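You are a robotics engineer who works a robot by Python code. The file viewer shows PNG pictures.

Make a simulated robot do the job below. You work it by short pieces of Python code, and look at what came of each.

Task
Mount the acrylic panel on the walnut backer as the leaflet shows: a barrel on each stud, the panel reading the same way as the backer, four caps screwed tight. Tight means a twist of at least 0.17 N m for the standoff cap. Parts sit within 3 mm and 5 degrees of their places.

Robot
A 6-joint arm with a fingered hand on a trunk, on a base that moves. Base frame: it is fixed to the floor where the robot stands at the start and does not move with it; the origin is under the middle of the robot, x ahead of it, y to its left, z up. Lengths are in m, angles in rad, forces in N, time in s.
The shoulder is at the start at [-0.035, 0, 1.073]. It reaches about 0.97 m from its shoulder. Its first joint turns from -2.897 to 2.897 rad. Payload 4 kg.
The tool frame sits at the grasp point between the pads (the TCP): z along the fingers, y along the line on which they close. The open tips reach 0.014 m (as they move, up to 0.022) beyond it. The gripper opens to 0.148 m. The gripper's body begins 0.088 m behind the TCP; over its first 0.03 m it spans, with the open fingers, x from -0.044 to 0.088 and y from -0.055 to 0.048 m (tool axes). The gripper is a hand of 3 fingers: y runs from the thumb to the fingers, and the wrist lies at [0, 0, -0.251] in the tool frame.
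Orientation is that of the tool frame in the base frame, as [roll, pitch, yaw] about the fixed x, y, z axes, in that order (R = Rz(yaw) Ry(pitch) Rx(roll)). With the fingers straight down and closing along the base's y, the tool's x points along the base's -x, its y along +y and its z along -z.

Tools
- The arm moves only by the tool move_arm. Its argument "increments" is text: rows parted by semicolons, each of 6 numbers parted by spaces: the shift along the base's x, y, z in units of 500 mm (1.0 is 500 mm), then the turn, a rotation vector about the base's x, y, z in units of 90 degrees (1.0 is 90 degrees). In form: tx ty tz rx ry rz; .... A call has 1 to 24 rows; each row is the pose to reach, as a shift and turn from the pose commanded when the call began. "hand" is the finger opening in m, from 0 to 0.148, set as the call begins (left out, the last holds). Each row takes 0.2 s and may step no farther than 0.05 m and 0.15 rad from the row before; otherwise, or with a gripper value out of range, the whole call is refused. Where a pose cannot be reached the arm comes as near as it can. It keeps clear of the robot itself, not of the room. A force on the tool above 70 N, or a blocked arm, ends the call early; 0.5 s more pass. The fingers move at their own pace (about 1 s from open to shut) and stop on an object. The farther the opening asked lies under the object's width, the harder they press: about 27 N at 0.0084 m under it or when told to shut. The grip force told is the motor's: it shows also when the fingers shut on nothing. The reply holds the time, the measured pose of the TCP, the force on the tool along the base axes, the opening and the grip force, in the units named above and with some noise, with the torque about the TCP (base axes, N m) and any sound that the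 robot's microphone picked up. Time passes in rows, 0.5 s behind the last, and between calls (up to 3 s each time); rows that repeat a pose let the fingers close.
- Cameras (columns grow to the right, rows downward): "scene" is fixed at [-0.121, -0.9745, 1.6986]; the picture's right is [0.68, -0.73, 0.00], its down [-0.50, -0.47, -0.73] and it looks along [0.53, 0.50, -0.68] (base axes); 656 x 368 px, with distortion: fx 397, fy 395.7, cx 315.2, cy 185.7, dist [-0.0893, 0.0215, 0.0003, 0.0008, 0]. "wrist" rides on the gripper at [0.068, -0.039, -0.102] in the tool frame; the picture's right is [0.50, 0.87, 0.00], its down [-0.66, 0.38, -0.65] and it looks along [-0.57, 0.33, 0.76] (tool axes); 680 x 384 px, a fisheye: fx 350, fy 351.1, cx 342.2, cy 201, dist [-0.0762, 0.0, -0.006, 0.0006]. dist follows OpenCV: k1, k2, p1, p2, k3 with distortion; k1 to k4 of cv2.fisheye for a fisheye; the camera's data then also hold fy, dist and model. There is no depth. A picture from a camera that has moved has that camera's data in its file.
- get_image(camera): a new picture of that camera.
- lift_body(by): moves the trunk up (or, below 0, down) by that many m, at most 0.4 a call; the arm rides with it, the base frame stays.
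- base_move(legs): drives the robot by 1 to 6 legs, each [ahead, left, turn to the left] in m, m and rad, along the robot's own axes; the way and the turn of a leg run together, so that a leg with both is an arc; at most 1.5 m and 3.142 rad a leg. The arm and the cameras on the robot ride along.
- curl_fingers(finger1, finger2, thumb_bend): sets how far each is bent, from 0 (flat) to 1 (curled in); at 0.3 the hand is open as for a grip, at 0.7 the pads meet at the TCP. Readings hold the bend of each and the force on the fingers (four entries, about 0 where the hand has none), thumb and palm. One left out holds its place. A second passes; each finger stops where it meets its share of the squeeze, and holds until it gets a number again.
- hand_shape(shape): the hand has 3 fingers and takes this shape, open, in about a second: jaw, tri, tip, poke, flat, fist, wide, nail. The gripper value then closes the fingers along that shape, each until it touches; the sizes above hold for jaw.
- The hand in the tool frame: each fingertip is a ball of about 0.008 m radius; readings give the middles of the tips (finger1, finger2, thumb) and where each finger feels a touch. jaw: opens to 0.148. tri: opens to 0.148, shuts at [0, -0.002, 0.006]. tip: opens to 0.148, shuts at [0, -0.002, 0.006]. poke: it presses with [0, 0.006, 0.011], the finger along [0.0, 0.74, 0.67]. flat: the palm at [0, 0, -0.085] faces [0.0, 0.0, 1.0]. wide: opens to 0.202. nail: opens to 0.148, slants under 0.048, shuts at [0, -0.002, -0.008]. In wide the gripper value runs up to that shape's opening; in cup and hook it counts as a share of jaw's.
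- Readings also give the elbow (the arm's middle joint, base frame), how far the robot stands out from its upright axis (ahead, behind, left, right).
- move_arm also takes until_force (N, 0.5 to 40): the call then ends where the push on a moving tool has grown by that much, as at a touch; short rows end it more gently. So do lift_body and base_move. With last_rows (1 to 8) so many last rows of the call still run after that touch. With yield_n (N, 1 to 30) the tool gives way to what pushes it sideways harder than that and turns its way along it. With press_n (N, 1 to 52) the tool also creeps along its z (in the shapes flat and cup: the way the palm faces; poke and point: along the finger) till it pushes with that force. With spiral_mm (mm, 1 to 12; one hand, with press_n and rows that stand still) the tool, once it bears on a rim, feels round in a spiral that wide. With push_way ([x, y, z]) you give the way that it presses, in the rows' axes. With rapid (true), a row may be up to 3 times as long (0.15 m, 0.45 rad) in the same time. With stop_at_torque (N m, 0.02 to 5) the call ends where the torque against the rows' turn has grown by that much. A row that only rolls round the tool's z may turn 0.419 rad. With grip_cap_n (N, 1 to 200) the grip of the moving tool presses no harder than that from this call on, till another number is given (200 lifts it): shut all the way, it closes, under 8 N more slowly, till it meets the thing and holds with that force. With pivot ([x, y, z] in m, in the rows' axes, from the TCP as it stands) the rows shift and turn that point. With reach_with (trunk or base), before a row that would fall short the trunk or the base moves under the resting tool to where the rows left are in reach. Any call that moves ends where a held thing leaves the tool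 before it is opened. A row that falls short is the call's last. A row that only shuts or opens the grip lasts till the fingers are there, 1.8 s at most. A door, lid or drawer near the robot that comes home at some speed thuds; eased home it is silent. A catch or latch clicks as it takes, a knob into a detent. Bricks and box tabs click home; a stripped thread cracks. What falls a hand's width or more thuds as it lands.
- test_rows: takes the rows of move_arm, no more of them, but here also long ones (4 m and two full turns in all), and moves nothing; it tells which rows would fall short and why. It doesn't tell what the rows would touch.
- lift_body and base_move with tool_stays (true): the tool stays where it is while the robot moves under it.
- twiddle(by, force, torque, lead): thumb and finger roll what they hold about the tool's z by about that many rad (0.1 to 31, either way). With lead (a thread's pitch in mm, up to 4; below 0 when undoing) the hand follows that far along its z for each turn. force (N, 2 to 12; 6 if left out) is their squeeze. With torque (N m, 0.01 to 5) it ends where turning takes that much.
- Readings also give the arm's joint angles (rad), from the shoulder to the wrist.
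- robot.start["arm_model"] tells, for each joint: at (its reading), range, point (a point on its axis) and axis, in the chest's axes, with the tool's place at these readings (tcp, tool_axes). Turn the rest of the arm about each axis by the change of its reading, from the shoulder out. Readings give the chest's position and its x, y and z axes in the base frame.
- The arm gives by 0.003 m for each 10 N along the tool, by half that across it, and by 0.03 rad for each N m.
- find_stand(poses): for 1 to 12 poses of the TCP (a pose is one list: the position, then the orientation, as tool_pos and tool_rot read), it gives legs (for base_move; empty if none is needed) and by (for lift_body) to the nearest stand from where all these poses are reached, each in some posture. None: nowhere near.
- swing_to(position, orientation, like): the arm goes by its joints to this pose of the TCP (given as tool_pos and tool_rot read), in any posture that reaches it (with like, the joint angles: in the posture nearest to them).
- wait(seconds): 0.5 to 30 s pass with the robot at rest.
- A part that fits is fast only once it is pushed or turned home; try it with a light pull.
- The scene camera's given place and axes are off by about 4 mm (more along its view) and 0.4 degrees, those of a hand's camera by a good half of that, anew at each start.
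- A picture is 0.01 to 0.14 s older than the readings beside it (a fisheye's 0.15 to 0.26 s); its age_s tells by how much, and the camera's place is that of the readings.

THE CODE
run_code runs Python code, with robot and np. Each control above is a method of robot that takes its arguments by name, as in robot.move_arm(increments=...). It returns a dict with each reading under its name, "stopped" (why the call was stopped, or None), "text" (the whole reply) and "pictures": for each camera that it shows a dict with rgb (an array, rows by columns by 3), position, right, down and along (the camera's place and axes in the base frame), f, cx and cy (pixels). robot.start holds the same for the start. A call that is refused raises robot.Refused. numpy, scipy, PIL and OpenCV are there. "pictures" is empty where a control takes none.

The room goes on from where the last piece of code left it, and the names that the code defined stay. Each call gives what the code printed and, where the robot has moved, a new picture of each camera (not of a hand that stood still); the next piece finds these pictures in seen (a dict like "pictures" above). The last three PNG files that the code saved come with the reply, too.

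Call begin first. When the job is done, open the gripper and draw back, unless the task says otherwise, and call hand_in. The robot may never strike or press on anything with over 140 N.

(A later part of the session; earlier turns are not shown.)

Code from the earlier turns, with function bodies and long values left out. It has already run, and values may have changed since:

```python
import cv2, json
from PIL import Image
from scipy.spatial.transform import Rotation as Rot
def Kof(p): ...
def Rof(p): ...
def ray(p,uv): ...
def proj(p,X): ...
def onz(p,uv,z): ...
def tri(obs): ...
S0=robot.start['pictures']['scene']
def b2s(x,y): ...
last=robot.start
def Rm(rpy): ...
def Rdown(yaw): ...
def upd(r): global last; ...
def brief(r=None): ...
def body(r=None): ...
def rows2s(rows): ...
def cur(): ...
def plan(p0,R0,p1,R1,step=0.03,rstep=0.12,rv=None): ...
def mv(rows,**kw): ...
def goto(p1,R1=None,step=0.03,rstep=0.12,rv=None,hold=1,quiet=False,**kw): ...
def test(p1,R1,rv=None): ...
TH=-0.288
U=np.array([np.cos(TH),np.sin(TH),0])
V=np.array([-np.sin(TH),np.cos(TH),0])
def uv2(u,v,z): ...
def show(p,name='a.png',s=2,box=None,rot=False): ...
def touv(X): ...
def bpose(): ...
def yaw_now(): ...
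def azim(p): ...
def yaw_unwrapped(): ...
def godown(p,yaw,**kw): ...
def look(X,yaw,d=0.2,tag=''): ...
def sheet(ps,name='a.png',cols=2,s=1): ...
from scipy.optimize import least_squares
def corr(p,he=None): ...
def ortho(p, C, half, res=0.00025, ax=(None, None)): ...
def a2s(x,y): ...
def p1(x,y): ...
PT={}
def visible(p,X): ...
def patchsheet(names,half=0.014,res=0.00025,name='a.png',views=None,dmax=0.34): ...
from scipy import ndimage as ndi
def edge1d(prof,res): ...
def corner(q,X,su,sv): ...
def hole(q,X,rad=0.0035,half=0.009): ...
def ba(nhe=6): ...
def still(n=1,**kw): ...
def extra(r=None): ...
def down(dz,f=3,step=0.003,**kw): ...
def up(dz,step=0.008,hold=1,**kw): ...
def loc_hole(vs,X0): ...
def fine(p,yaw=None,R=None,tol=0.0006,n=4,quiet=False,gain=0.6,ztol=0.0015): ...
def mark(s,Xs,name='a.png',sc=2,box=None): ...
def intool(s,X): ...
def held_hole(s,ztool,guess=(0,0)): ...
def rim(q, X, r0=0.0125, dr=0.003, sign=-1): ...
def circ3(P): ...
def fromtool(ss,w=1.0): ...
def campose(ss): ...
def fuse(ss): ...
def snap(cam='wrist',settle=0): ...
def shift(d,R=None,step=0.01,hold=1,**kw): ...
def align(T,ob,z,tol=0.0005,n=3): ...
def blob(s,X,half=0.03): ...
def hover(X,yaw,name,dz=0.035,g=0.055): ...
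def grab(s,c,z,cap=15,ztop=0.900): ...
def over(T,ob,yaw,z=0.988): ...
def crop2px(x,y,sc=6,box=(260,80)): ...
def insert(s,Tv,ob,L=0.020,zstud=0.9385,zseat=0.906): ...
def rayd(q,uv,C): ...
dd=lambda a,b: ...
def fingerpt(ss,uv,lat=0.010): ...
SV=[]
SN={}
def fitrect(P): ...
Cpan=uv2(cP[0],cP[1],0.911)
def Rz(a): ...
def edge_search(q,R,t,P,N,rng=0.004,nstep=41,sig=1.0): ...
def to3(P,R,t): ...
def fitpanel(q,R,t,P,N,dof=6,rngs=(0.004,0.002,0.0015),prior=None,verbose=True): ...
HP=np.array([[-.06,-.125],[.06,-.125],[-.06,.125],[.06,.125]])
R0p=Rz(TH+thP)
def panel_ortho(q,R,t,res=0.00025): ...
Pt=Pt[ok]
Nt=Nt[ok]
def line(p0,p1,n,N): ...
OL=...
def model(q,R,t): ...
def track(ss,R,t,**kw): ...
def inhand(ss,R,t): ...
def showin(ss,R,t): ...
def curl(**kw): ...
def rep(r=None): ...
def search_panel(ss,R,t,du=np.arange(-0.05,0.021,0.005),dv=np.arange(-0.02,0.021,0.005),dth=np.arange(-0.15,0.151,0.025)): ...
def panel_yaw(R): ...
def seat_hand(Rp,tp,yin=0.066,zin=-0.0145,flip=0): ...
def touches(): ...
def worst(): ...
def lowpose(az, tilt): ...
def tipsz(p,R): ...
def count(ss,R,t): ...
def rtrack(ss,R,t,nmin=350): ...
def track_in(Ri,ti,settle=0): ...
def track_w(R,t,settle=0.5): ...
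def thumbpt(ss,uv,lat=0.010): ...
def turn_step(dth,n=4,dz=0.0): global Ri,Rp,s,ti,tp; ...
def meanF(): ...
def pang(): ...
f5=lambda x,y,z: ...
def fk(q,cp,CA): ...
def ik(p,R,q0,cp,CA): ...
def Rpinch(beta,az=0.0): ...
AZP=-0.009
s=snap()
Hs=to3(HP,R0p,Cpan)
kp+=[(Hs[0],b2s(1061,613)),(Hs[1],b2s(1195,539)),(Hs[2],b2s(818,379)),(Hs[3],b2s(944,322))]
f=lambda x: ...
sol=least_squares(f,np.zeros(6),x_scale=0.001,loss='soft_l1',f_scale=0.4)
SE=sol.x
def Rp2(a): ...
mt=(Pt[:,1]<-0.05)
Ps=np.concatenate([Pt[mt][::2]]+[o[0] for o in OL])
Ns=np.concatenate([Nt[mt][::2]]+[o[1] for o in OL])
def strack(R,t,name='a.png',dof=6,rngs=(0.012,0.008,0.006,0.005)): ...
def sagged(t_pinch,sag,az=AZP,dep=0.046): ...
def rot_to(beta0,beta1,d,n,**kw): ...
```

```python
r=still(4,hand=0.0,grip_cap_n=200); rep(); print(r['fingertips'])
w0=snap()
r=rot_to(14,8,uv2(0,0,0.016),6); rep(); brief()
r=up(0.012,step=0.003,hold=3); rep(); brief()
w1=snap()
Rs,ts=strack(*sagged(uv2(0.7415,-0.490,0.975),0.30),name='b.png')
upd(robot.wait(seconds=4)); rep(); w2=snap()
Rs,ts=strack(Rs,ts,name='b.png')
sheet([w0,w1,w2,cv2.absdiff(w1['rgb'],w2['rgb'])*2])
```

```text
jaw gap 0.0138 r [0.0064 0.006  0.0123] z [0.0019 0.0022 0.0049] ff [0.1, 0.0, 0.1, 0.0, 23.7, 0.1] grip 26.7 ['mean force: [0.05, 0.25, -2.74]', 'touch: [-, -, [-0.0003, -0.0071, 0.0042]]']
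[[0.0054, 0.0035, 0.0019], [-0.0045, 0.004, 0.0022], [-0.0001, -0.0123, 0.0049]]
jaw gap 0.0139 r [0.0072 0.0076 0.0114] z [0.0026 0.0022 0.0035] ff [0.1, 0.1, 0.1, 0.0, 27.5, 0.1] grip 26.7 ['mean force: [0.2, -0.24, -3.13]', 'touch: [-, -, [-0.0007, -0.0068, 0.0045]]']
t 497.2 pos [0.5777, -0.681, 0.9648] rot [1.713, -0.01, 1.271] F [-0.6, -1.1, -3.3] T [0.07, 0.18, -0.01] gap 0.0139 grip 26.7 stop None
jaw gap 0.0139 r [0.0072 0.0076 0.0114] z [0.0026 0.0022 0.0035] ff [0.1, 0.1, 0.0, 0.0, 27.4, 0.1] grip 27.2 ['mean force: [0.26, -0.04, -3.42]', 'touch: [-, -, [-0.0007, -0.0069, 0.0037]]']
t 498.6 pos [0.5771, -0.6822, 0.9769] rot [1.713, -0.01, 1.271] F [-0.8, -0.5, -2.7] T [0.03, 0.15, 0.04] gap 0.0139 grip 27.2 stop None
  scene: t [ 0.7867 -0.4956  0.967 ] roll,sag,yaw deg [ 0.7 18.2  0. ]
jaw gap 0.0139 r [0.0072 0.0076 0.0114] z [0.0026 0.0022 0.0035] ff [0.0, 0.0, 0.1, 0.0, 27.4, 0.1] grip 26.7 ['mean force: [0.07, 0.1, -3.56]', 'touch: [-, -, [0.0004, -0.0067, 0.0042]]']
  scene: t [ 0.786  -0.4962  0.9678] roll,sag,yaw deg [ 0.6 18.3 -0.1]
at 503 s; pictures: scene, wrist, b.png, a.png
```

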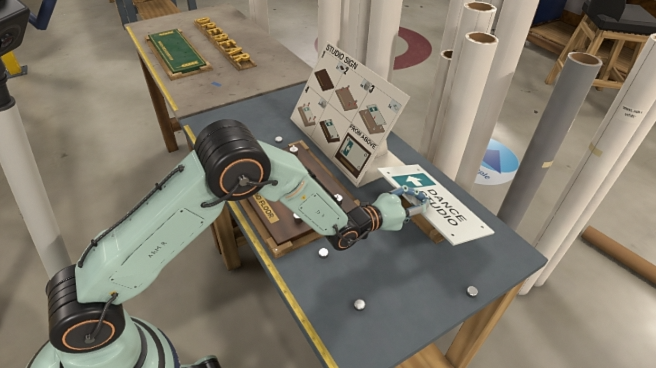

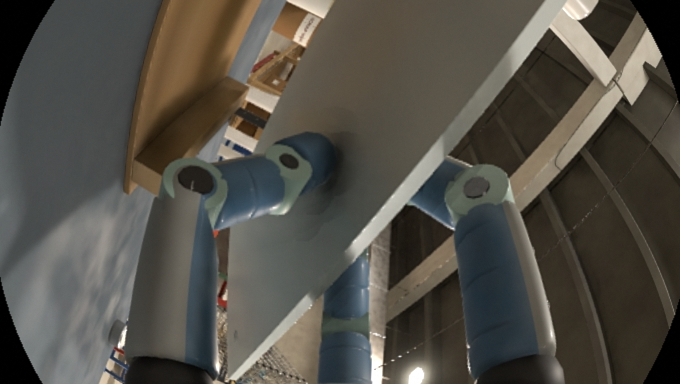

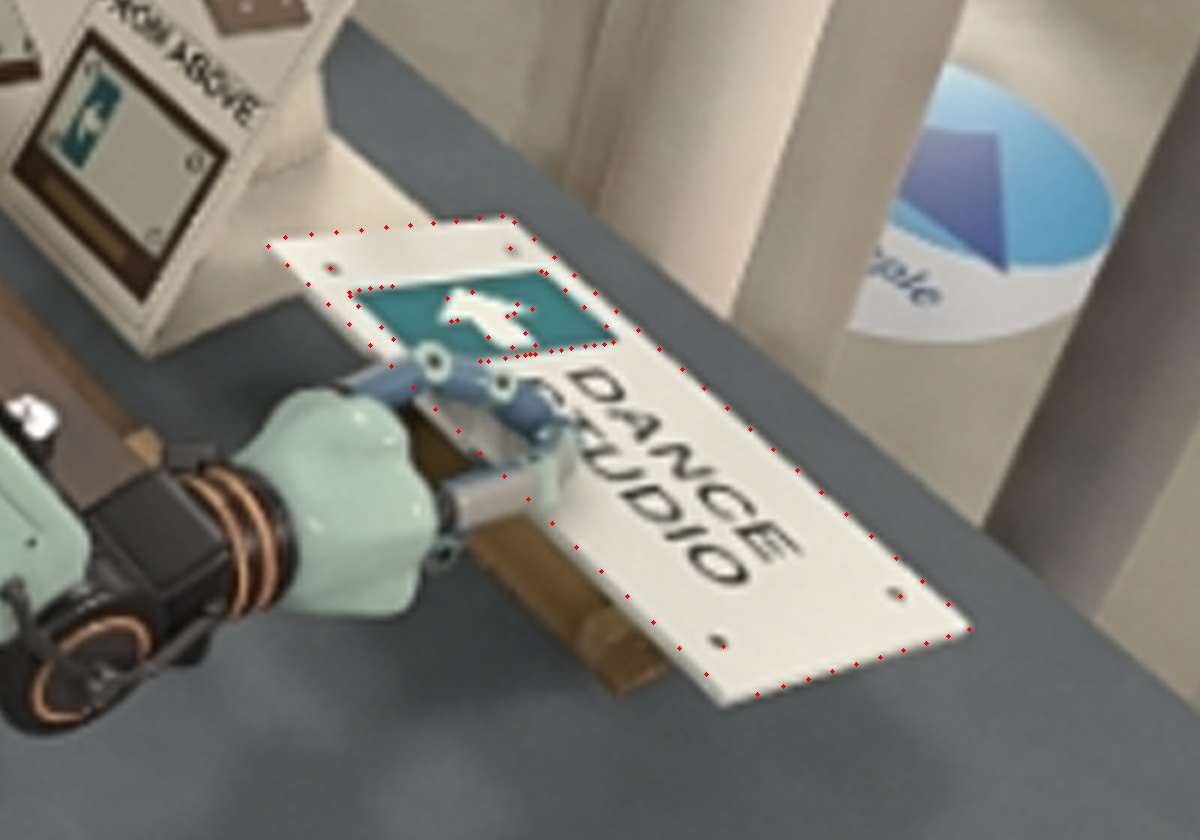

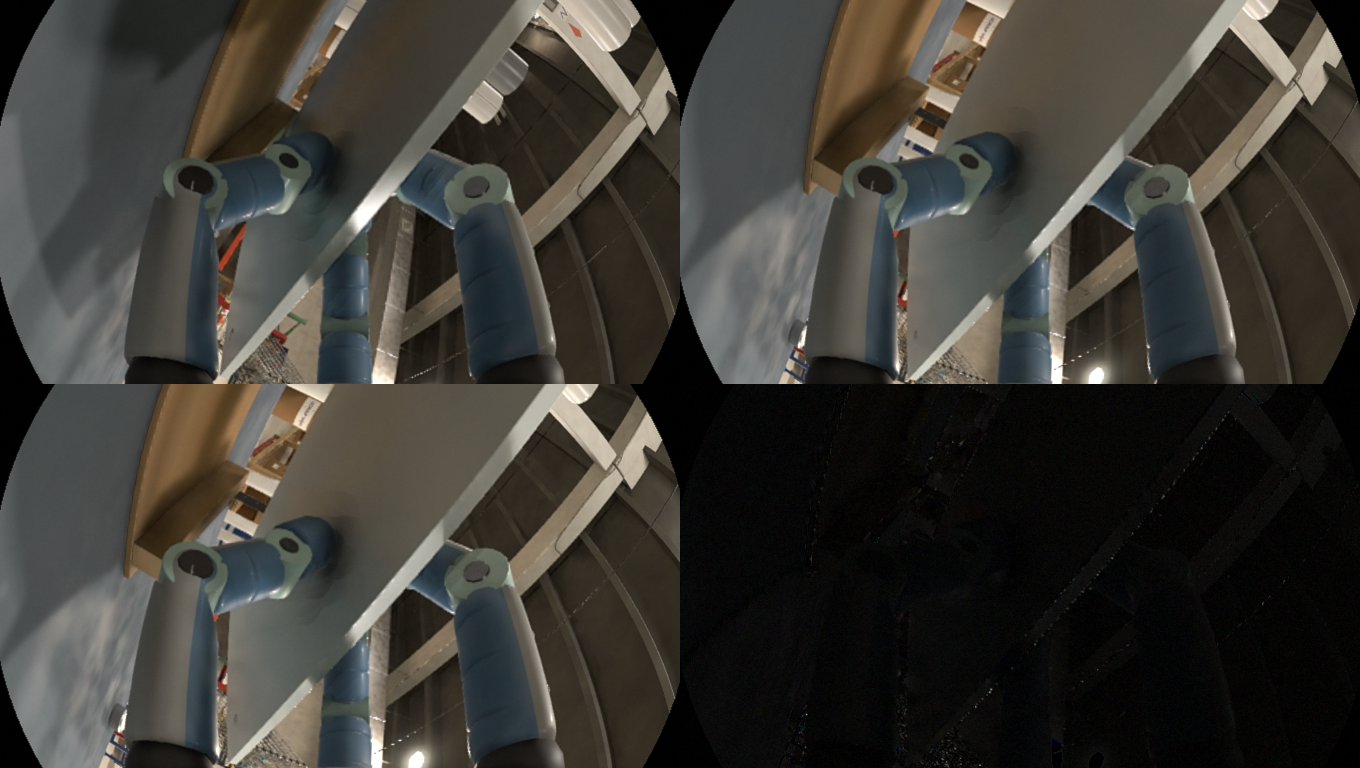

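```python
def smooth(d,rv=(0,0,0),n=16,**kw):
    rows=[np.r_[np.array(d),np.array(rv)]*(0.5-0.5*np.cos(np.pi*(i+1)/n)) for i in range(n)]
    r=mv(rows+[rows[-1]]*2,**kw); print(touv(r['tool_pos']),r['tool_rot'],meanF(),r['stopped'],r['joint angles']); return r
r=smooth([0,0,0.043],np.radians(-8)*V,n=10)
if not r['stopped']: r=smooth(uv2(0.491-touv(cur()[0])[0],0,0),n=20)
w3=snap()
if not r['stopped'] and meanF()[2]<-2.5: r=smooth(uv2(0,-0.218-touv(cur()[0])[1],0),(0,0,0.019),n=22)
w4=snap()
Rs,ts=strack(*sagged(uv2(0.489,-0.219,1.02),0.19,0.01,0.048),name='b.png')
sheet([w2,w3,w4,cv2.absdiff(w4['rgb'],w2['rgb'])])
```

```text
[ 0.7474 -0.4907  1.0189] [1.577, -0.01, 1.274] [-0.08 -0.49 -3.78] None [0.052, 0.661, 0.0, 1.766, -0.04, -1.023, 0.04]
[ 0.5081 -0.4887  1.0189] [1.577, -0.01, 1.274] [ 0.  -0.5 -3.2] None [0.086, 0.407, 0.0, 2.56, -0.068, -1.562, 0.024]
[ 0.5067 -0.2185  1.0206] [1.572, -0.008, 1.293] [ 0.11  0.36 -4.1 ] None [-0.71, 0.513, 0.0, 2.285, 0.698, -1.477, -0.213]
  scene: t [ 0.4914 -0.2773  1.0701] roll,sag,yaw deg [-3.4  9.9 -2.1]
at 514 s; pictures: scene, wrist, b.png, a.png
```

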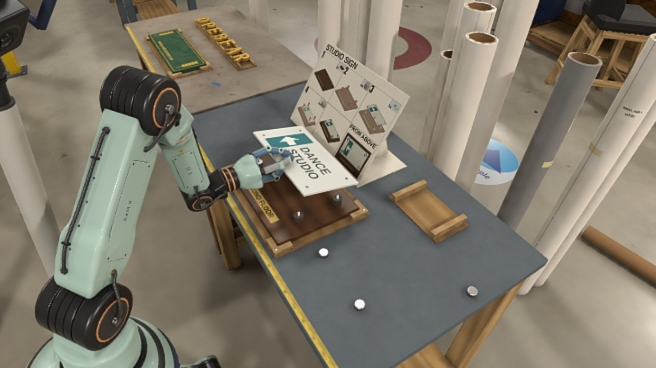

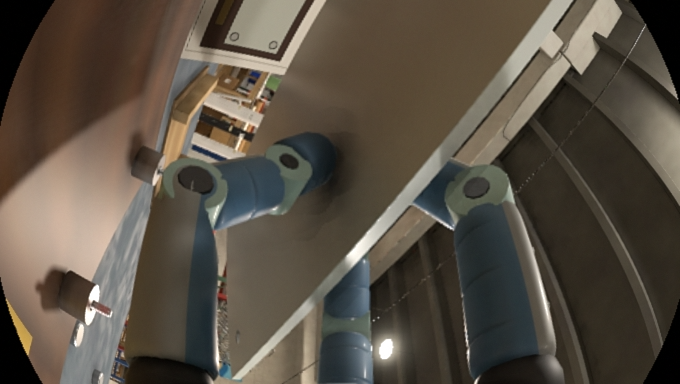

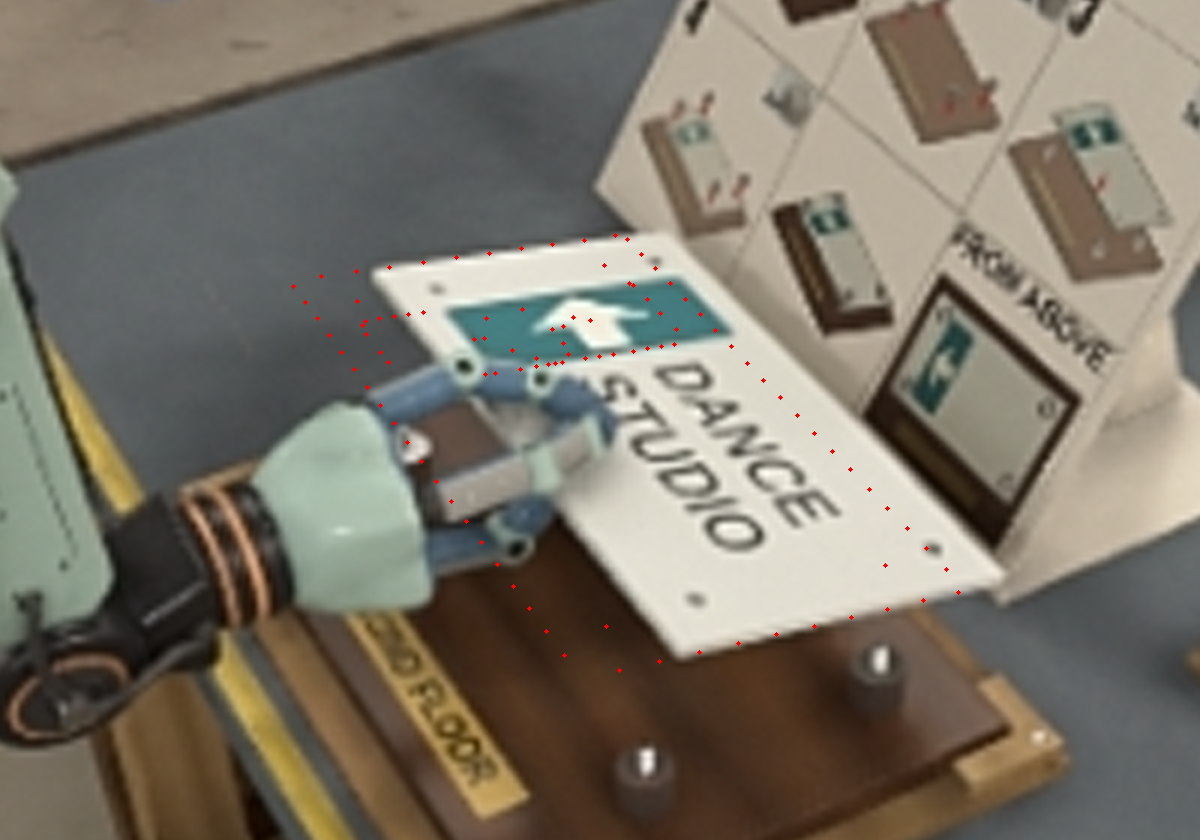

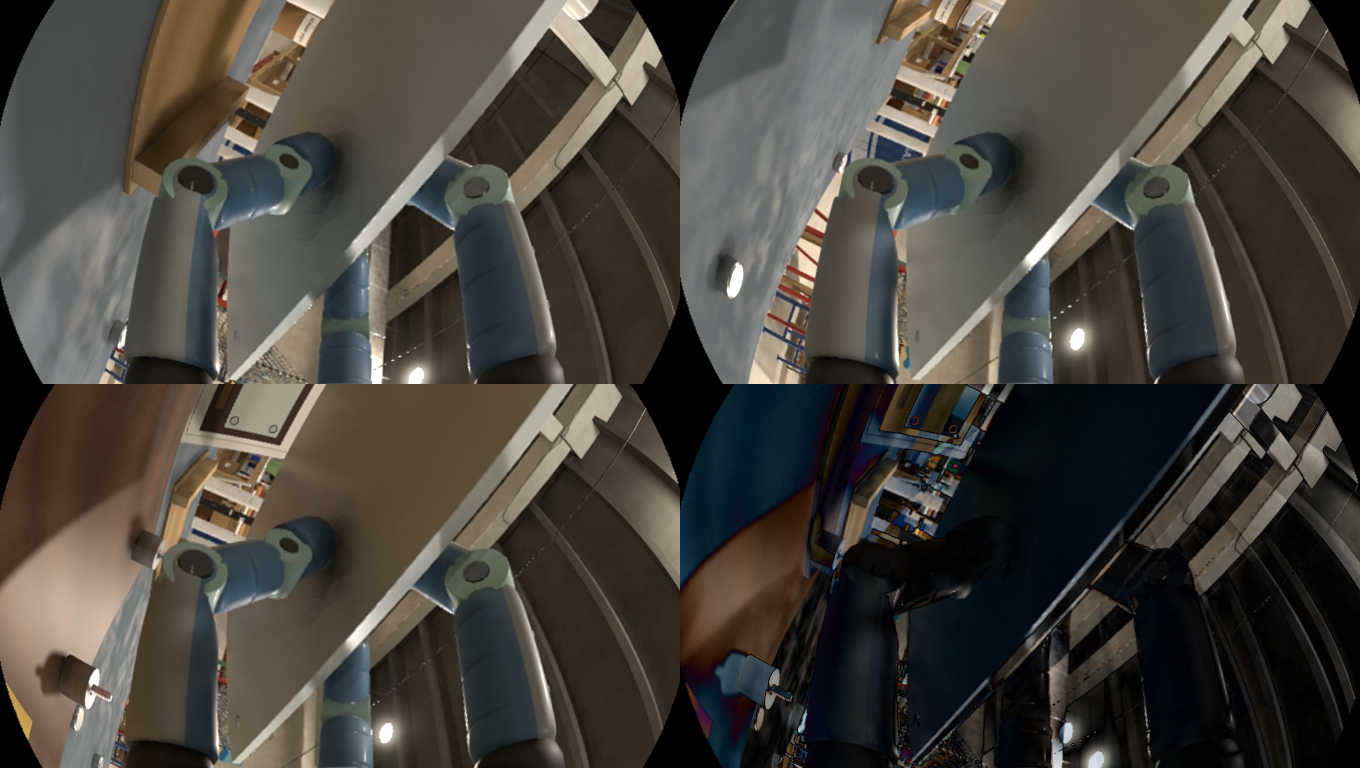

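```python
p=touv(snap()['tool_pos']); print(p)
r=smooth(uv2(0.491-p[0],-0.218-p[1],0.997-p[2]),np.radians(8)*V,n=10)
s=snap(); p=touv(s['tool_pos']); print(p)
def sholes(R,t,name='b.png'):
    sc=snap('scene'); q=corr(sc,SE); g=sc['rgb'].astype(np.float32).mean(2); k=6
    G=cv2.resize(g,None,fx=k,fy=k,interpolation=cv2.INTER_CUBIC); D=ndi.gaussian_filter(G,14)-ndi.gaussian_filter(G,5); M=ndi.minimum_filter(ndi.median_filter(g,5),3)
    out=[]
    for X in to3(HP,R,t):
        u=((proj(q,X)+.5)*k).astype(int); w=D[u[1]-22:u[1]+23,u[0]-22:u[0]+23]; j=np.unravel_index(w.argmax(),w.shape)
        out.append((np.array([u[0]-22+j[1],u[1]-22+j[0]])+.5)/k-.5)
    im=cv2.resize(sc['rgb'],None,fx=k,fy=k,interpolation=cv2.INTER_CUBIC)
    for uv in out: u=(uv+.5)*k-.5; cv2.circle(im,(int(u[0]),int(u[1])),12,(255,0,0),1)
    c=proj(q,t).astype(int); Image.fromarray(im[(c[1]-70)*k:(c[1]+70)*k,(c[0]-100)*k:(c[0]+100)*k]).save(name)
    return q,np.array(out)
def sfit(q,uvs,R,t):
    f=lambda x:np.r_[(proj(q,to3(HP,Rot.from_rotvec(x[3:]).as_matrix()@R,t+x[:3]))-uvs).ravel(),x[2]/0.002*0.3]
    s_=least_squares(f,np.zeros(6),x_scale=0.001); x=s_.x; R=Rot.from_rotvec(x[3:]).as_matrix()@R; t=t+x[:3]
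    print('  scene holes: t',touv(t),'roll,sag,yaw deg',np.degrees(Rot.from_matrix(Rz(-TH)@R@Rz(np.pi)).as_euler('xyz')).round(1),'res',np.abs(s_.fun).max().round(2)); return R,t
Rs,ts=sagged(uv2(p[0],p[1]-0.002,p[2]),0.32,0.01,0.046); q,uvs=sholes(Rs,ts); Rs,ts=sfit(q,uvs,Rs,ts); print(touv(to3(HP,Rs,ts)))
```

```text
[ 0.5068 -0.2191  1.0198]
[ 0.4928 -0.2181  0.9972] [1.713, -0.009, 1.293] [ 0.5   0.01 -3.4 ] None [-0.74, 0.471, 0.0, 2.316, 0.759, -1.337, -0.234]
[ 0.4924 -0.2176  0.9975]
  scene holes: t [ 0.5433 -0.2157  0.9773] roll,sag,yaw deg [-1.  13.3 -1.9] res 2.29
[[ 0.6053 -0.0927  0.9614]
 [ 0.4886 -0.0889  0.989 ]
 [ 0.5981 -0.3426  0.9655]
 [ 0.4814 -0.3387  0.9932]]
at 516 s; pictures: scene, wrist, b.png
```

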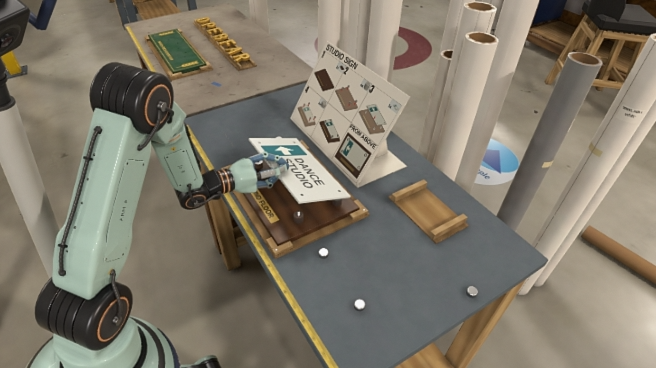

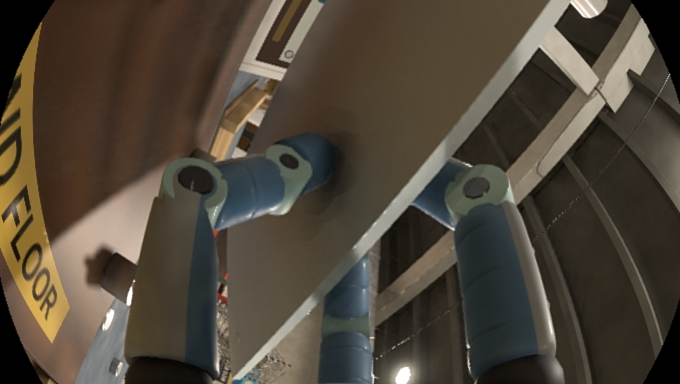

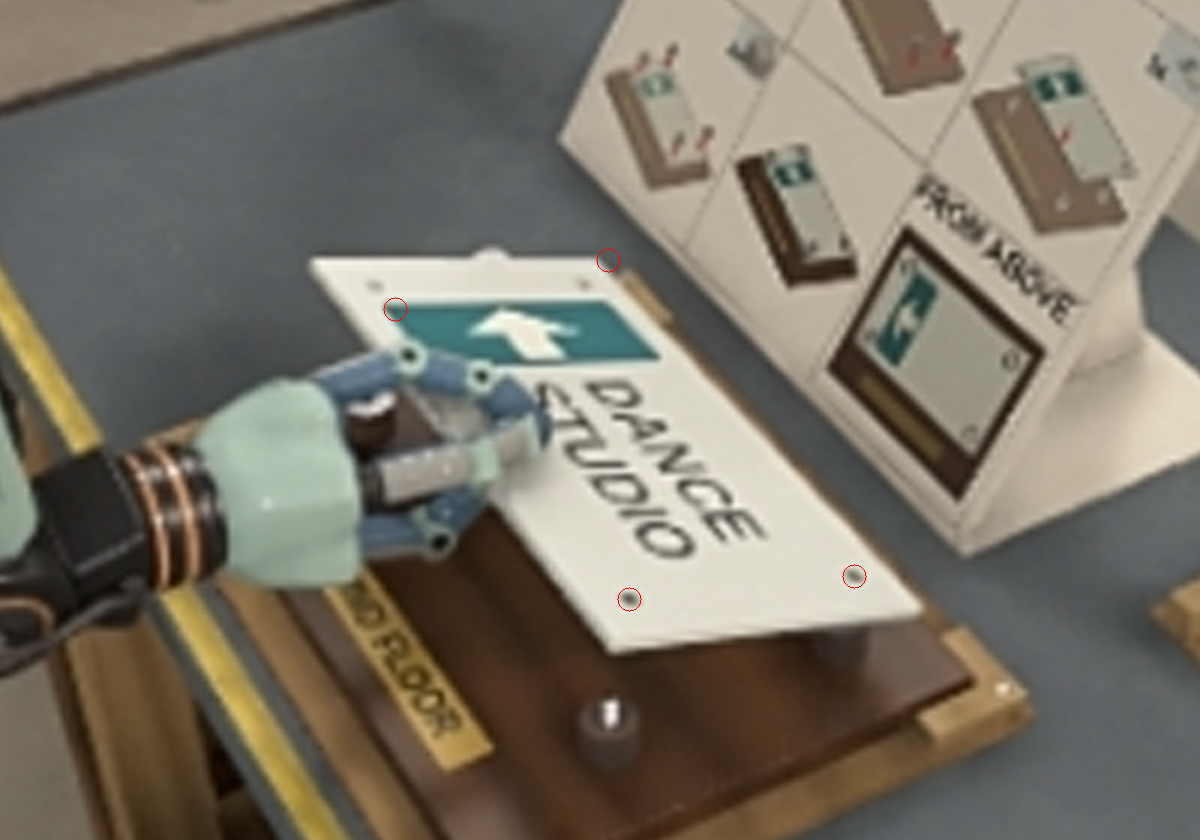

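```python
org=uvs[2]-np.array([854,576])/6
uv4=np.array([org+np.array([583,284])/6,org+np.array([375,286])/6,uvs[2],uvs[3]])
Rs,ts=sagged(uv2(p[0],p[1]-0.002,p[2]),0.32,0.01,0.046); print(touv(ts)); Rs,ts=sfit(q,uv4,Rs,ts); print(touv(to3(HP,Rs,ts)))
print(touv(np.array([SN[n] for n in ('studBL','studFL','studBR','studFR')])))
```

```text
[ 0.5361 -0.2196  0.983 ]
  scene holes: t [ 0.5357 -0.2192  0.9824] roll,sag,yaw deg [-0.4 20.6  0.5] res 0.21
[[ 0.5904 -0.0937  0.9604]
 [ 0.4781 -0.0947  1.0027]
 [ 0.5933 -0.3437  0.9621]
 [ 0.481  -0.3447  1.0044]]
[[ 0.5922 -0.0845  0.9398]
 [ 0.4726 -0.0854  0.9397]
 [ 0.5952 -0.3345  0.9385]
 [ 0.4751 -0.3359  0.9387]]
at 516 s; pictures: none, as the robot has not moved
```

```python
r=smooth([0,0,-0.013],np.radians(2)*V,n=6)
r=smooth([0,0,-0.008],np.radians(5)*V,n=6)
r=still(3,hand=0.0,grip_cap_n=12); rep()
r=smooth([0,0,-0.012],np.radians(9)*V,n=8)
r=smooth([0,0,-0.008],np.radians(6)*V,n=6); rep()
p=touv(snap()['tool_pos']); print(p)
show(snap('scene'),'b.png',6,(200,110,400,250))
```

```text
[ 0.4938 -0.2199  0.9829] [1.746, -0.009, 1.292] [-0.06 -0.14 -2.65] None [-0.733, 0.487, 0.0, 2.313, 0.759, -1.311, -0.225]
[ 0.4929 -0.2193  0.975 ] [1.828, -0.011, 1.291] [ 0.58 -0.38 -2.1 ] None [-0.73, 0.454, 0.0, 2.306, 0.787, -1.203, -0.257]
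jaw gap 0.0125 r [0.0066 0.0062 0.0138] z [0.0022 0.003  0.0057] ff [0.0, 0.1, 0.0, 0.0, 11.7, 0.0] grip 12.8 ['mean force: [0.2, 0.03, -2.22]', 'touch: [-, -, [0.0002, -0.0073, 0.0048]]']
[ 0.4924 -0.2192  0.9627] [1.988, -0.012, 1.286] [ 0.05  0.06 -0.82] None [-0.714, 0.393, 0.0, 2.278, 0.859, -0.986, -0.349]
[ 0.4927 -0.219   0.956 ] [2.084, -0.011, 1.286] [-0.07 -0.54  1.19] None [-0.7, 0.363, 0.0, 2.25, 0.927, -0.857, -0.429]
jaw gap 0.0121 r [0.0084 0.0067 0.0154] z [0.0017 0.0035 0.0066] ff [14.8, 15.3, 0.1, 0.0, 14.4, 0.1] grip 12.1 ['mean force: [-0.07, -0.54, 1.19]', 'touch: [[0.0035, 0.0025, 0.0066], [-0.0034, 0.002, 0.0076], [0.0004, -0.0105, 0.0033]]']
[ 0.4924 -0.2183  0.9564]
at 525 s; pictures: scene, wrist, b.png
```

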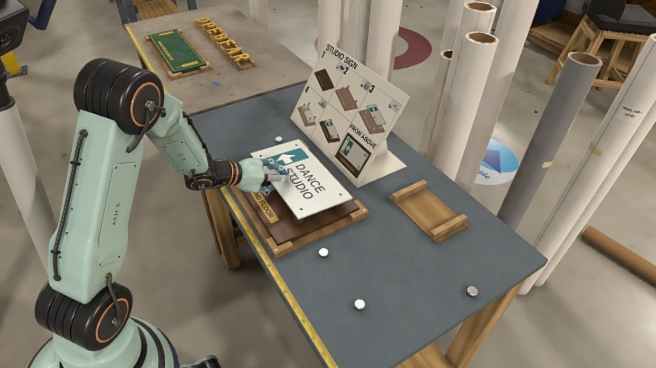

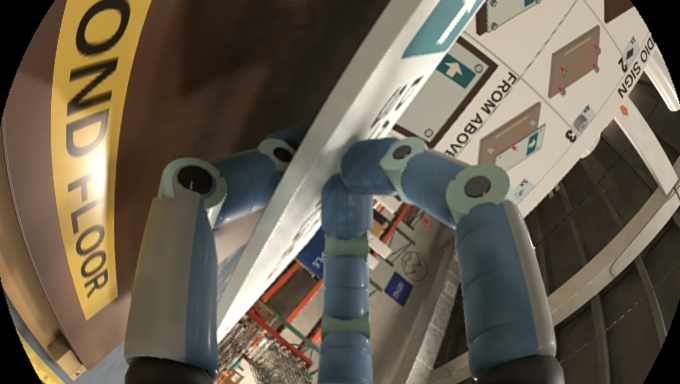

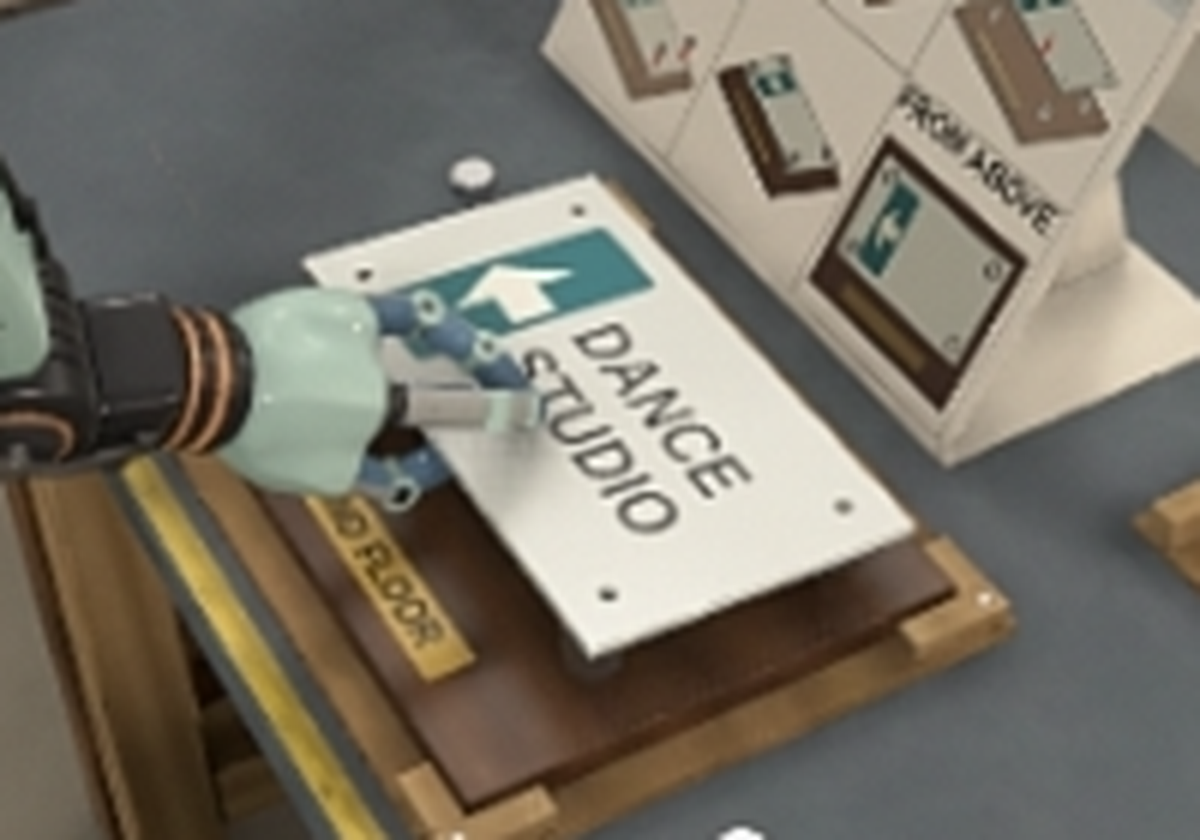

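```python
r=smooth([0,0,-0.005],np.radians(2)*V,n=4)
r=still(2,hand=0.024); rep(); r=still(2,hand=0.034); rep(); r=still(2,hand=0.044); rep()
r=shift(-0.072*U,step=0.006,until_force=2.5); print(r['stopped'],touv(r['tool_pos']),r['joint angles']); rep()
show(snap('scene'),'b.png',6,(200,110,400,250))
```

```text
[ 0.4931 -0.218   0.9527] [2.112, -0.012, 1.286] [-0.54 -1.03  3.66] None [-0.695, 0.361, 0.0, 2.243, 0.942, -0.824, -0.447]
jaw gap 0.0247 r [0.0216 0.0208 0.0209] z [0.0064 0.0059 0.0064] ff [0.1, 0.0, 0.0, 0.0, 0.7, 0.1] grip 0.0 ['mean force: [0.58, -0.28, -0.14]', 'touch: [-, -, [-0.0003, -0.0253, -0.0177]]']
jaw gap 0.0349 r [0.0237 0.0256 0.025 ] z [0.0049 0.0059 0.0062] ff [0.1, 0.0, 0.1, 0.0, 0.0, 0.0] grip 0.0 ['mean force: [0.11, -0.09, -0.35]']
jaw gap 0.0447 r [0.0302 0.0299 0.0297] z [0.0057 0.0062 0.0061] ff [0.0, 0.1, 0.0, 0.0, 0.1, 0.1] grip 0.0 ['mean force: [0.28, 0.13, -0.14]']
None [ 0.4204 -0.2181  0.95  ] [-0.827, 0.302, 0.0, 2.405, 1.025, -0.915, -0.384]
jaw gap 0.0447 r [0.0302 0.0299 0.0297] z [0.0057 0.0062 0.0061] ff [0.0, 0.0, 0.0, 0.1, 0.0, 0.0] grip 0.0 []
at 533 s; pictures: scene, wrist, b.png
```

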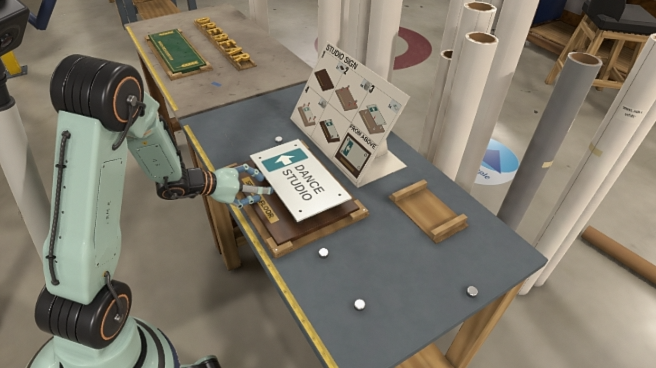

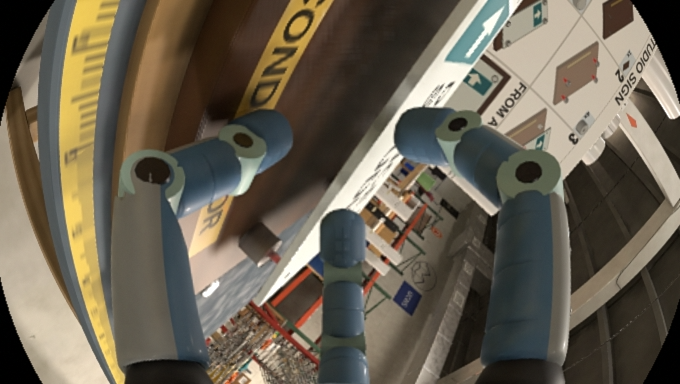

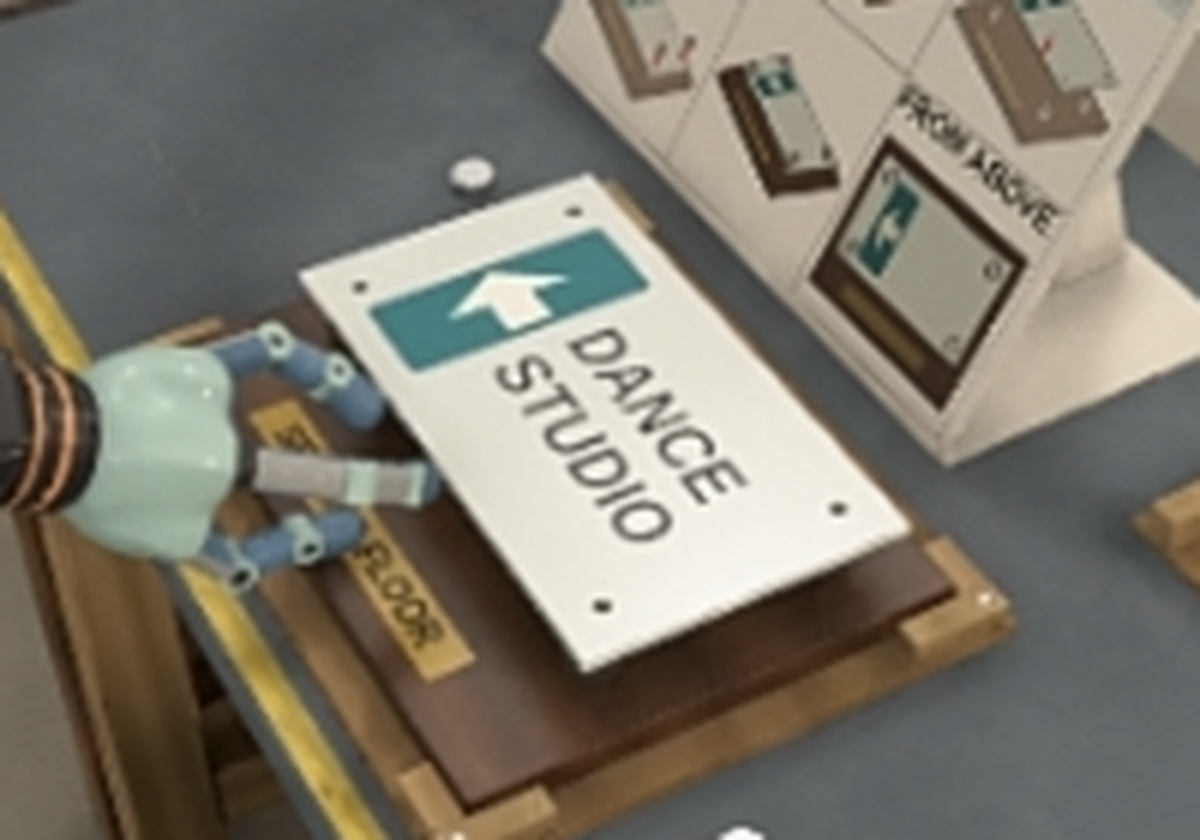

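```python
up(0.11,step=0.015)
vs=touv(last['chest position'])[1]
goto(uv2(0.50,vs,1.07),Rpinch(32),step=0.025); print(last['joint angles'])
goto(uv2(0.42,vs,1.07),Rpinch(90),step=0.02,rstep=0.07); print(last['joint angles'])
for leg in ([0,0.085,0],[0.10,0,0],[0.05,0,0]):
    t0=last['t']; r=upd(robot.base_move(legs=[leg])); print(leg,round(r['t']-t0,2),r['stopped'],bpose())
    if r['stopped']: break
brief()
```

```text
t 537.3 pos [0.347, -0.5869, 1.0685] rot [2.126, 0.002, 1.287] F [0.5, 0.4, 0.7] T [-0.02, -0.02, 0.0] gap 0.0448 grip 0.0 stop None
[0.007, -0.124, 0.0, 2.409, -0.01, -0.328, 0.005]
t 540.7 pos [0.2713, -0.5633, 1.0712] rot [-3.14, 0.003, 1.282] F [0.9, -0.4, 0.5] T [0.03, -0.02, 0.0] gap 0.0448 grip 0.0 stop None
[0.003, 0.021, 0.0, 1.813, -0.002, 1.14, 0.003]
[0, 0.085, 0] 1.7 None (array([ 0.0192, -0.3805]), -0.284)
[0.1, 0, 0] 1.5 None (array([ 0.1185, -0.3808]), -0.282)
[0.05, 0, 0] 1.2 None (array([ 0.1661, -0.3809]), -0.286)
t 545.1 pos [0.439, -0.5254, 1.0707] rot [-3.14, 0.004, 1.277] F [0.1, 0.2, -0.2] T [-0.01, 0.01, -0.02] gap 0.0448 grip 0.1 stop None
at 545 s; pictures: scene, wrist
```

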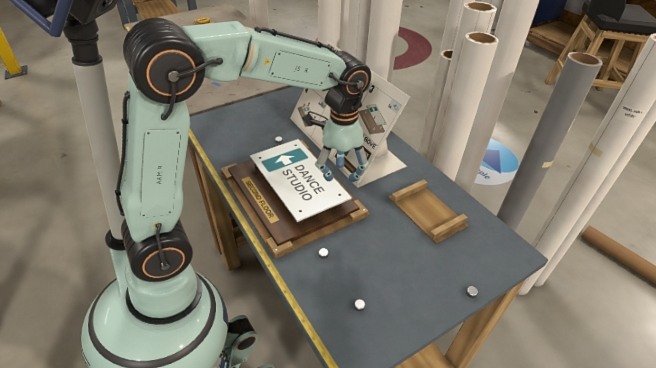

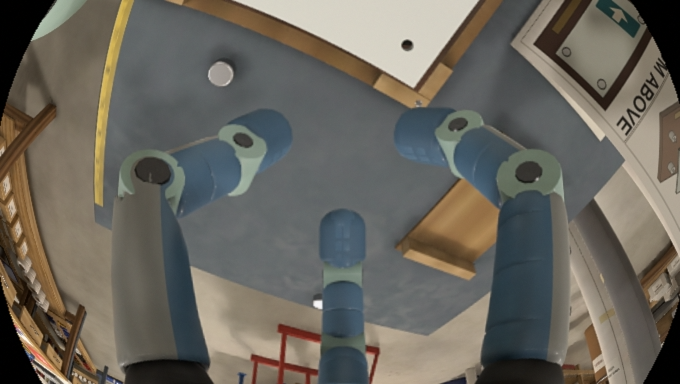

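```python
LC=[('labA',(1,1)),('labB',(-1,1)),('labC',(1,-1)),('labD',(-1,-1))]
def labels(ss,verbose=False):
    q=corr(ss); out={}
    for n,(su,sv) in LC:
        X=np.r_[PT[n][:2],0.9062]
        if not visible(q,X) or np.linalg.norm(X-q['position'])>0.3: continue
        o=ortho(q,X+0.004*su*U+0.004*sv*V,0.001).reshape(-1,3).mean(0); o2=ortho(q,X-0.005*su*U-0.005*sv*V,0.001).reshape(-1,3).mean(0)
        if o[0]-o[2]<60 or o2[0]<o2[2]+10 or o2[0]>190: continue
        out[n]=(touv(corner(q,X,su,sv)-X)[:2]*1000).round(2)
    return out
for i,ss in enumerate(SV): print('SV',i,labels(ss))
still(1,hand=0.148,grip_cap_n=16)
Rp=Rp2(0.009);tp=uv2(0.535,-0.219,0.9445)
NV=[]
for (u,v,z,y) in [(0.43,-0.21,1.05,2.33),(0.43,-0.26,1.03,2.9),(0.43,-0.17,1.03,1.6)]:
    godown(uv2(u,v,z),y,quiet=True); s,Rp,tp,Ri,ti=track_w(Rp,tp,0.6); NV.append((s,Rp,tp)); print(labels(s))
sheet([n[0] for n in NV])
```

```text
SV 0 {}
SV 1 {'labA': array([ 0.24, -0.85]), 'labB': array([ 0.35, -0.82])}
SV 2 {'labA': array([-0.29, -0.18]), 'labB': array([-0.36, -0.15])}
SV 3 {'labA': array([0.34, 0.17]), 'labB': array([0.67, 0.13])}
SV 4 {'labC': array([ 0.01, -0.07]), 'labD': array([ 0.1 , -0.17])}
SV 5 {'labC': array([-0.87, -1.45]), 'labD': array([-0.72, -1.23])}
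SV 6 {'labC': array([-0.64, -2.04]), 'labD': array([-0.59, -1.94])}
SV 7 {}
SV 8 {'labC': array([0.09, 0.31]), 'labD': array([0.1 , 0.31])}
SV 9 {'labC': array([ 0.08, -1.02]), 'labD': array([ 0.16, -1.  ])}
  panel n 940 t [ 0.5377 -0.2172  0.945 ] rpy [ 0.0029 -0.0036 -3.1393]
  in hand t [-97.8794  47.7615 105.2965] rot [ 0.0034 -0.005   2.6141]
{'labA': array([ 0.61, -0.51]), 'labB': array([ 0.63, -0.53]), 'labC': array([ 0.4 , -0.84]), 'labD': array([ 0.43, -0.83])}
  panel n 880 t [ 0.5372 -0.2165  0.9446] rpy [ 0.0036 -0.0007 -3.1413]
  in hand t [-108.4511   38.2937   85.7869] rot [-0.0017  0.0074 -3.0939]
{'labB': array([-0.09,  0.48]), 'labC': array([ 0.05, -0.75])}
  panel n 837 t [ 0.5364 -0.2176  0.945 ] rpy [ 0.0015 -0.0051 -3.1394]
  in hand t [-78.884   85.55    83.6796] rot [-0.0015 -0.003   1.8864]
{'labA': array([-0.62, -0.91]), 'labD': array([-0.63, -1.13])}
at 555 s; pictures: scene, wrist, a.png
```

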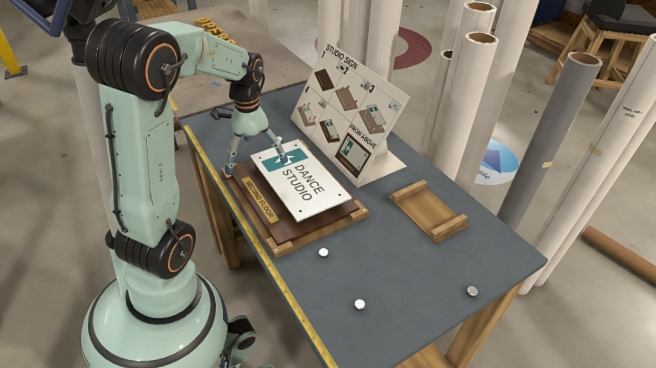

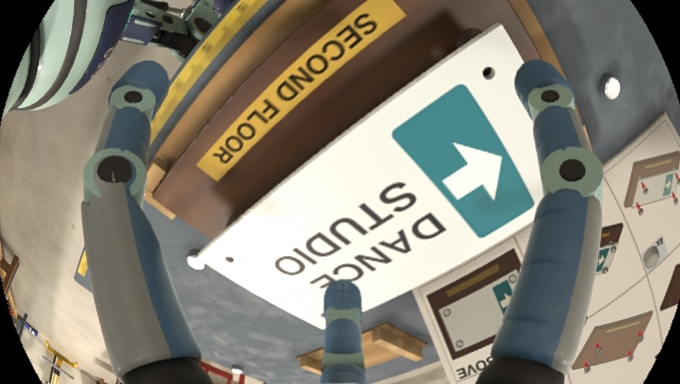

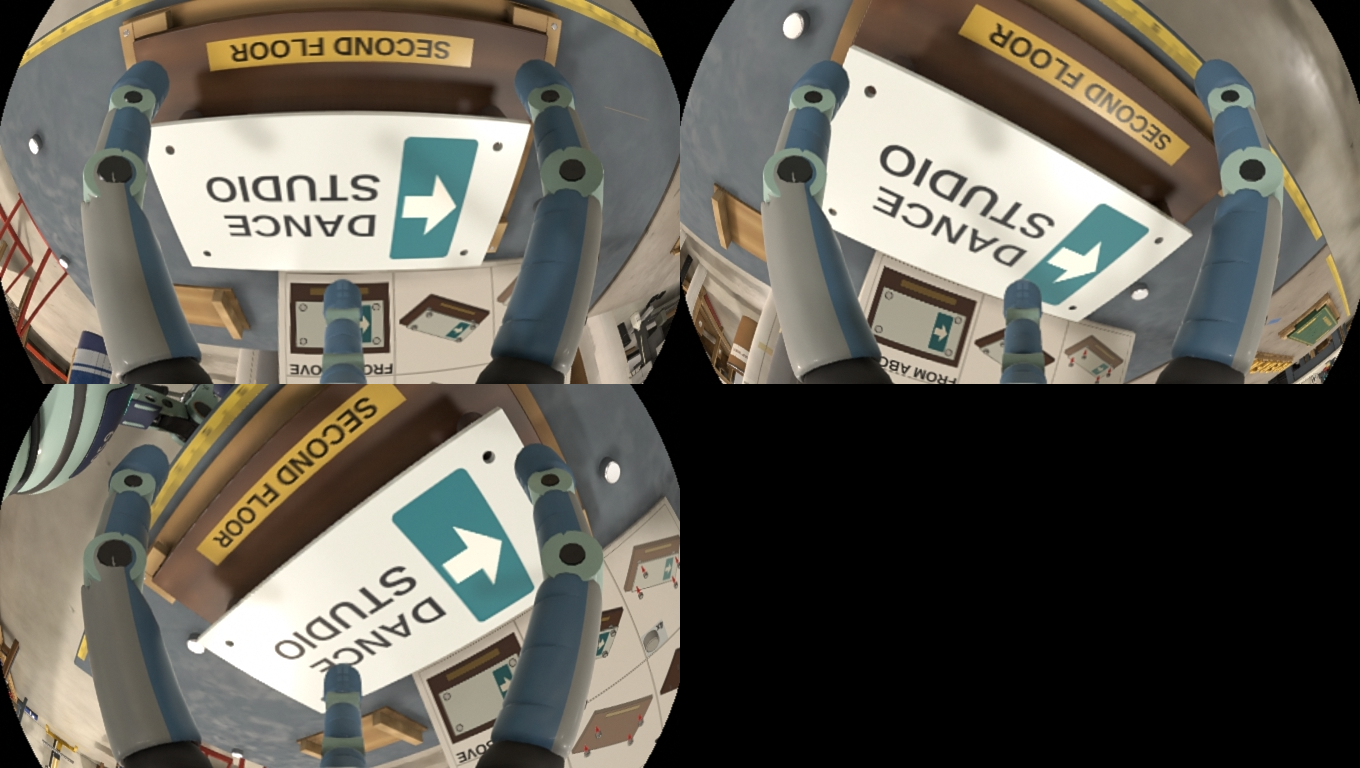

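```python
yw=np.pi+TH+0.002
godown(uv2(0.537,-0.267,1.02),yw,quiet=True)
for k in range(3): curl(finger1=0,finger2=0,thumb_bend=1.0)
YIN=0.05
godown(tp-Rdown(yw)@np.array([0,YIN,0.02]),yw,quiet=True)
s,Rp,tp,Ri,ti=track_w(Rp,tp)
shift(Rm(s['tool_rot'])@(ti-np.array([0,YIN,0.001])),step=0.006,until_force=2.5)
s,Rp,tp,Ri,ti=track_w(Rp,tp)
r=shift(Rm(s['tool_rot'])@(ti-np.array([0,YIN,-0.0135])),step=0.002,until_force=2.5); print(r['stopped'])
s,Rp,tp,Ri,ti=track_w(Rp,tp); rep()
if not r['stopped']:
    curl(finger1=0.08,finger2=0.08); curl(finger1=0.14,finger2=0.14)
    s,Rp,tp,Ri,ti=track_w(Rp,tp); rep()
```

```text
{'finger1': 0, 'finger2': 0, 'thumb_bend': 1.0} bend [0.04, 0.04, 0.32] r [0.1093 0.1076 0.031 ] z [-0.0101 -0.0101  0.0113] ff [0.0, 0.0, 0.1, 0.0, 0.0, 0.0] grip 0.1 ['mean force: [0.17, 0.08, -0.11]'] None
{'finger1': 0, 'finger2': 0, 'thumb_bend': 1.0} bend [0.0, 0.0, 0.85] r [0.1154 0.1135 0.0116] z [-0.0158 -0.0161 -0.0086] ff [0.0, 0.0, 0.0, 0.1, 0.0, 0.0] grip 0.1 ['mean force: [-0.13, 0.15, -0.16]'] None
{'finger1': 0, 'finger2': 0, 'thumb_bend': 1.0} bend [0.03, 0.0, 1.0] r [0.1129 0.1157 0.0285] z [-0.0134 -0.0159 -0.0362] ff [0.0, 0.0, 0.0, 0.0, 0.0, 0.0] grip 0.0 ['mean force: [0.16, 0.06, 0.05]'] None
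  panel n 860 t [ 0.537  -0.2162  0.9453] rpy [ 0.0024 -0.0027 -3.1382]
  in hand t [-1.3991 52.6381 20.5479] rot [ 0.0032 -0.0014  3.14  ]
  panel n 695 t [ 0.537  -0.2161  0.9454] rpy [ 0.0021 -0.0036 -3.1387]
  in hand t [ 0.8803 49.2953  0.8138] rot [ 0.0057 -0.001   3.1399]
None
  panel n 533 t [ 0.5366 -0.2162  0.9458] rpy [ 0.0017 -0.0024 -3.1392]
  in hand t [  0.1795  50.0411 -12.8788] rot [0.0036 0.     3.1397]
fingers gap 0.0888 r [0.1131 0.1151 0.0295] z [-0.0138 -0.0163 -0.0352] ff [0.0, 0.0, 0.0, 0.0, 0.0, 0.1] grip 0.1 ['mean force: [-0.05, -0.14, 0.03]']
{'finger1': 0.08, 'finger2': 0.08} bend [0.08, 0.06, 1.0] r [0.1065 0.1095 0.029 ] z [-0.0077 -0.0102 -0.0344] ff [1.6, 0.0, 0.0, 0.1, 0.0, 0.0] grip 0.9 ['mean force: [-0.17, 0.23, 0.44]', 'touch: [[0.082, 0.051, -0.0129], -, -]'] None
{'finger1': 0.14, 'finger2': 0.14} bend [0.11, 0.1, 1.0] r [0.1048 0.1044 0.029 ] z [-0.007  -0.0064 -0.0332] ff [5.3, 5.9, 0.1, 0.0, 0.0, 0.0] grip 5.7 ['mean force: [0.07, 1.33, 2.38]', 'touch: [[0.082, 0.0493, -0.0116], [-0.0823, 0.0488, -0.0119], -]'] None
  panel n 545 t [ 0.5376 -0.2175  0.9452] rpy [ 0.0017 -0.0013 -3.1342]
  in hand t [ -0.4195  48.5963 -11.1743] rot [ 0.0075 -0.0108  3.1373]
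fingers gap 0.0814 r [0.1039 0.1044 0.029 ] z [-0.0066 -0.0064 -0.0332] ff [5.3, 6.0, 0.1, 0.0, 0.0, 0.0] grip 6.0 ['mean force: [0.96, 1.87, 2.92]', 'touch: [[0.0813, 0.0492, -0.0116], [-0.0819, 0.0489, -0.0121], -]']
at 570 s; pictures: scene, wrist
```

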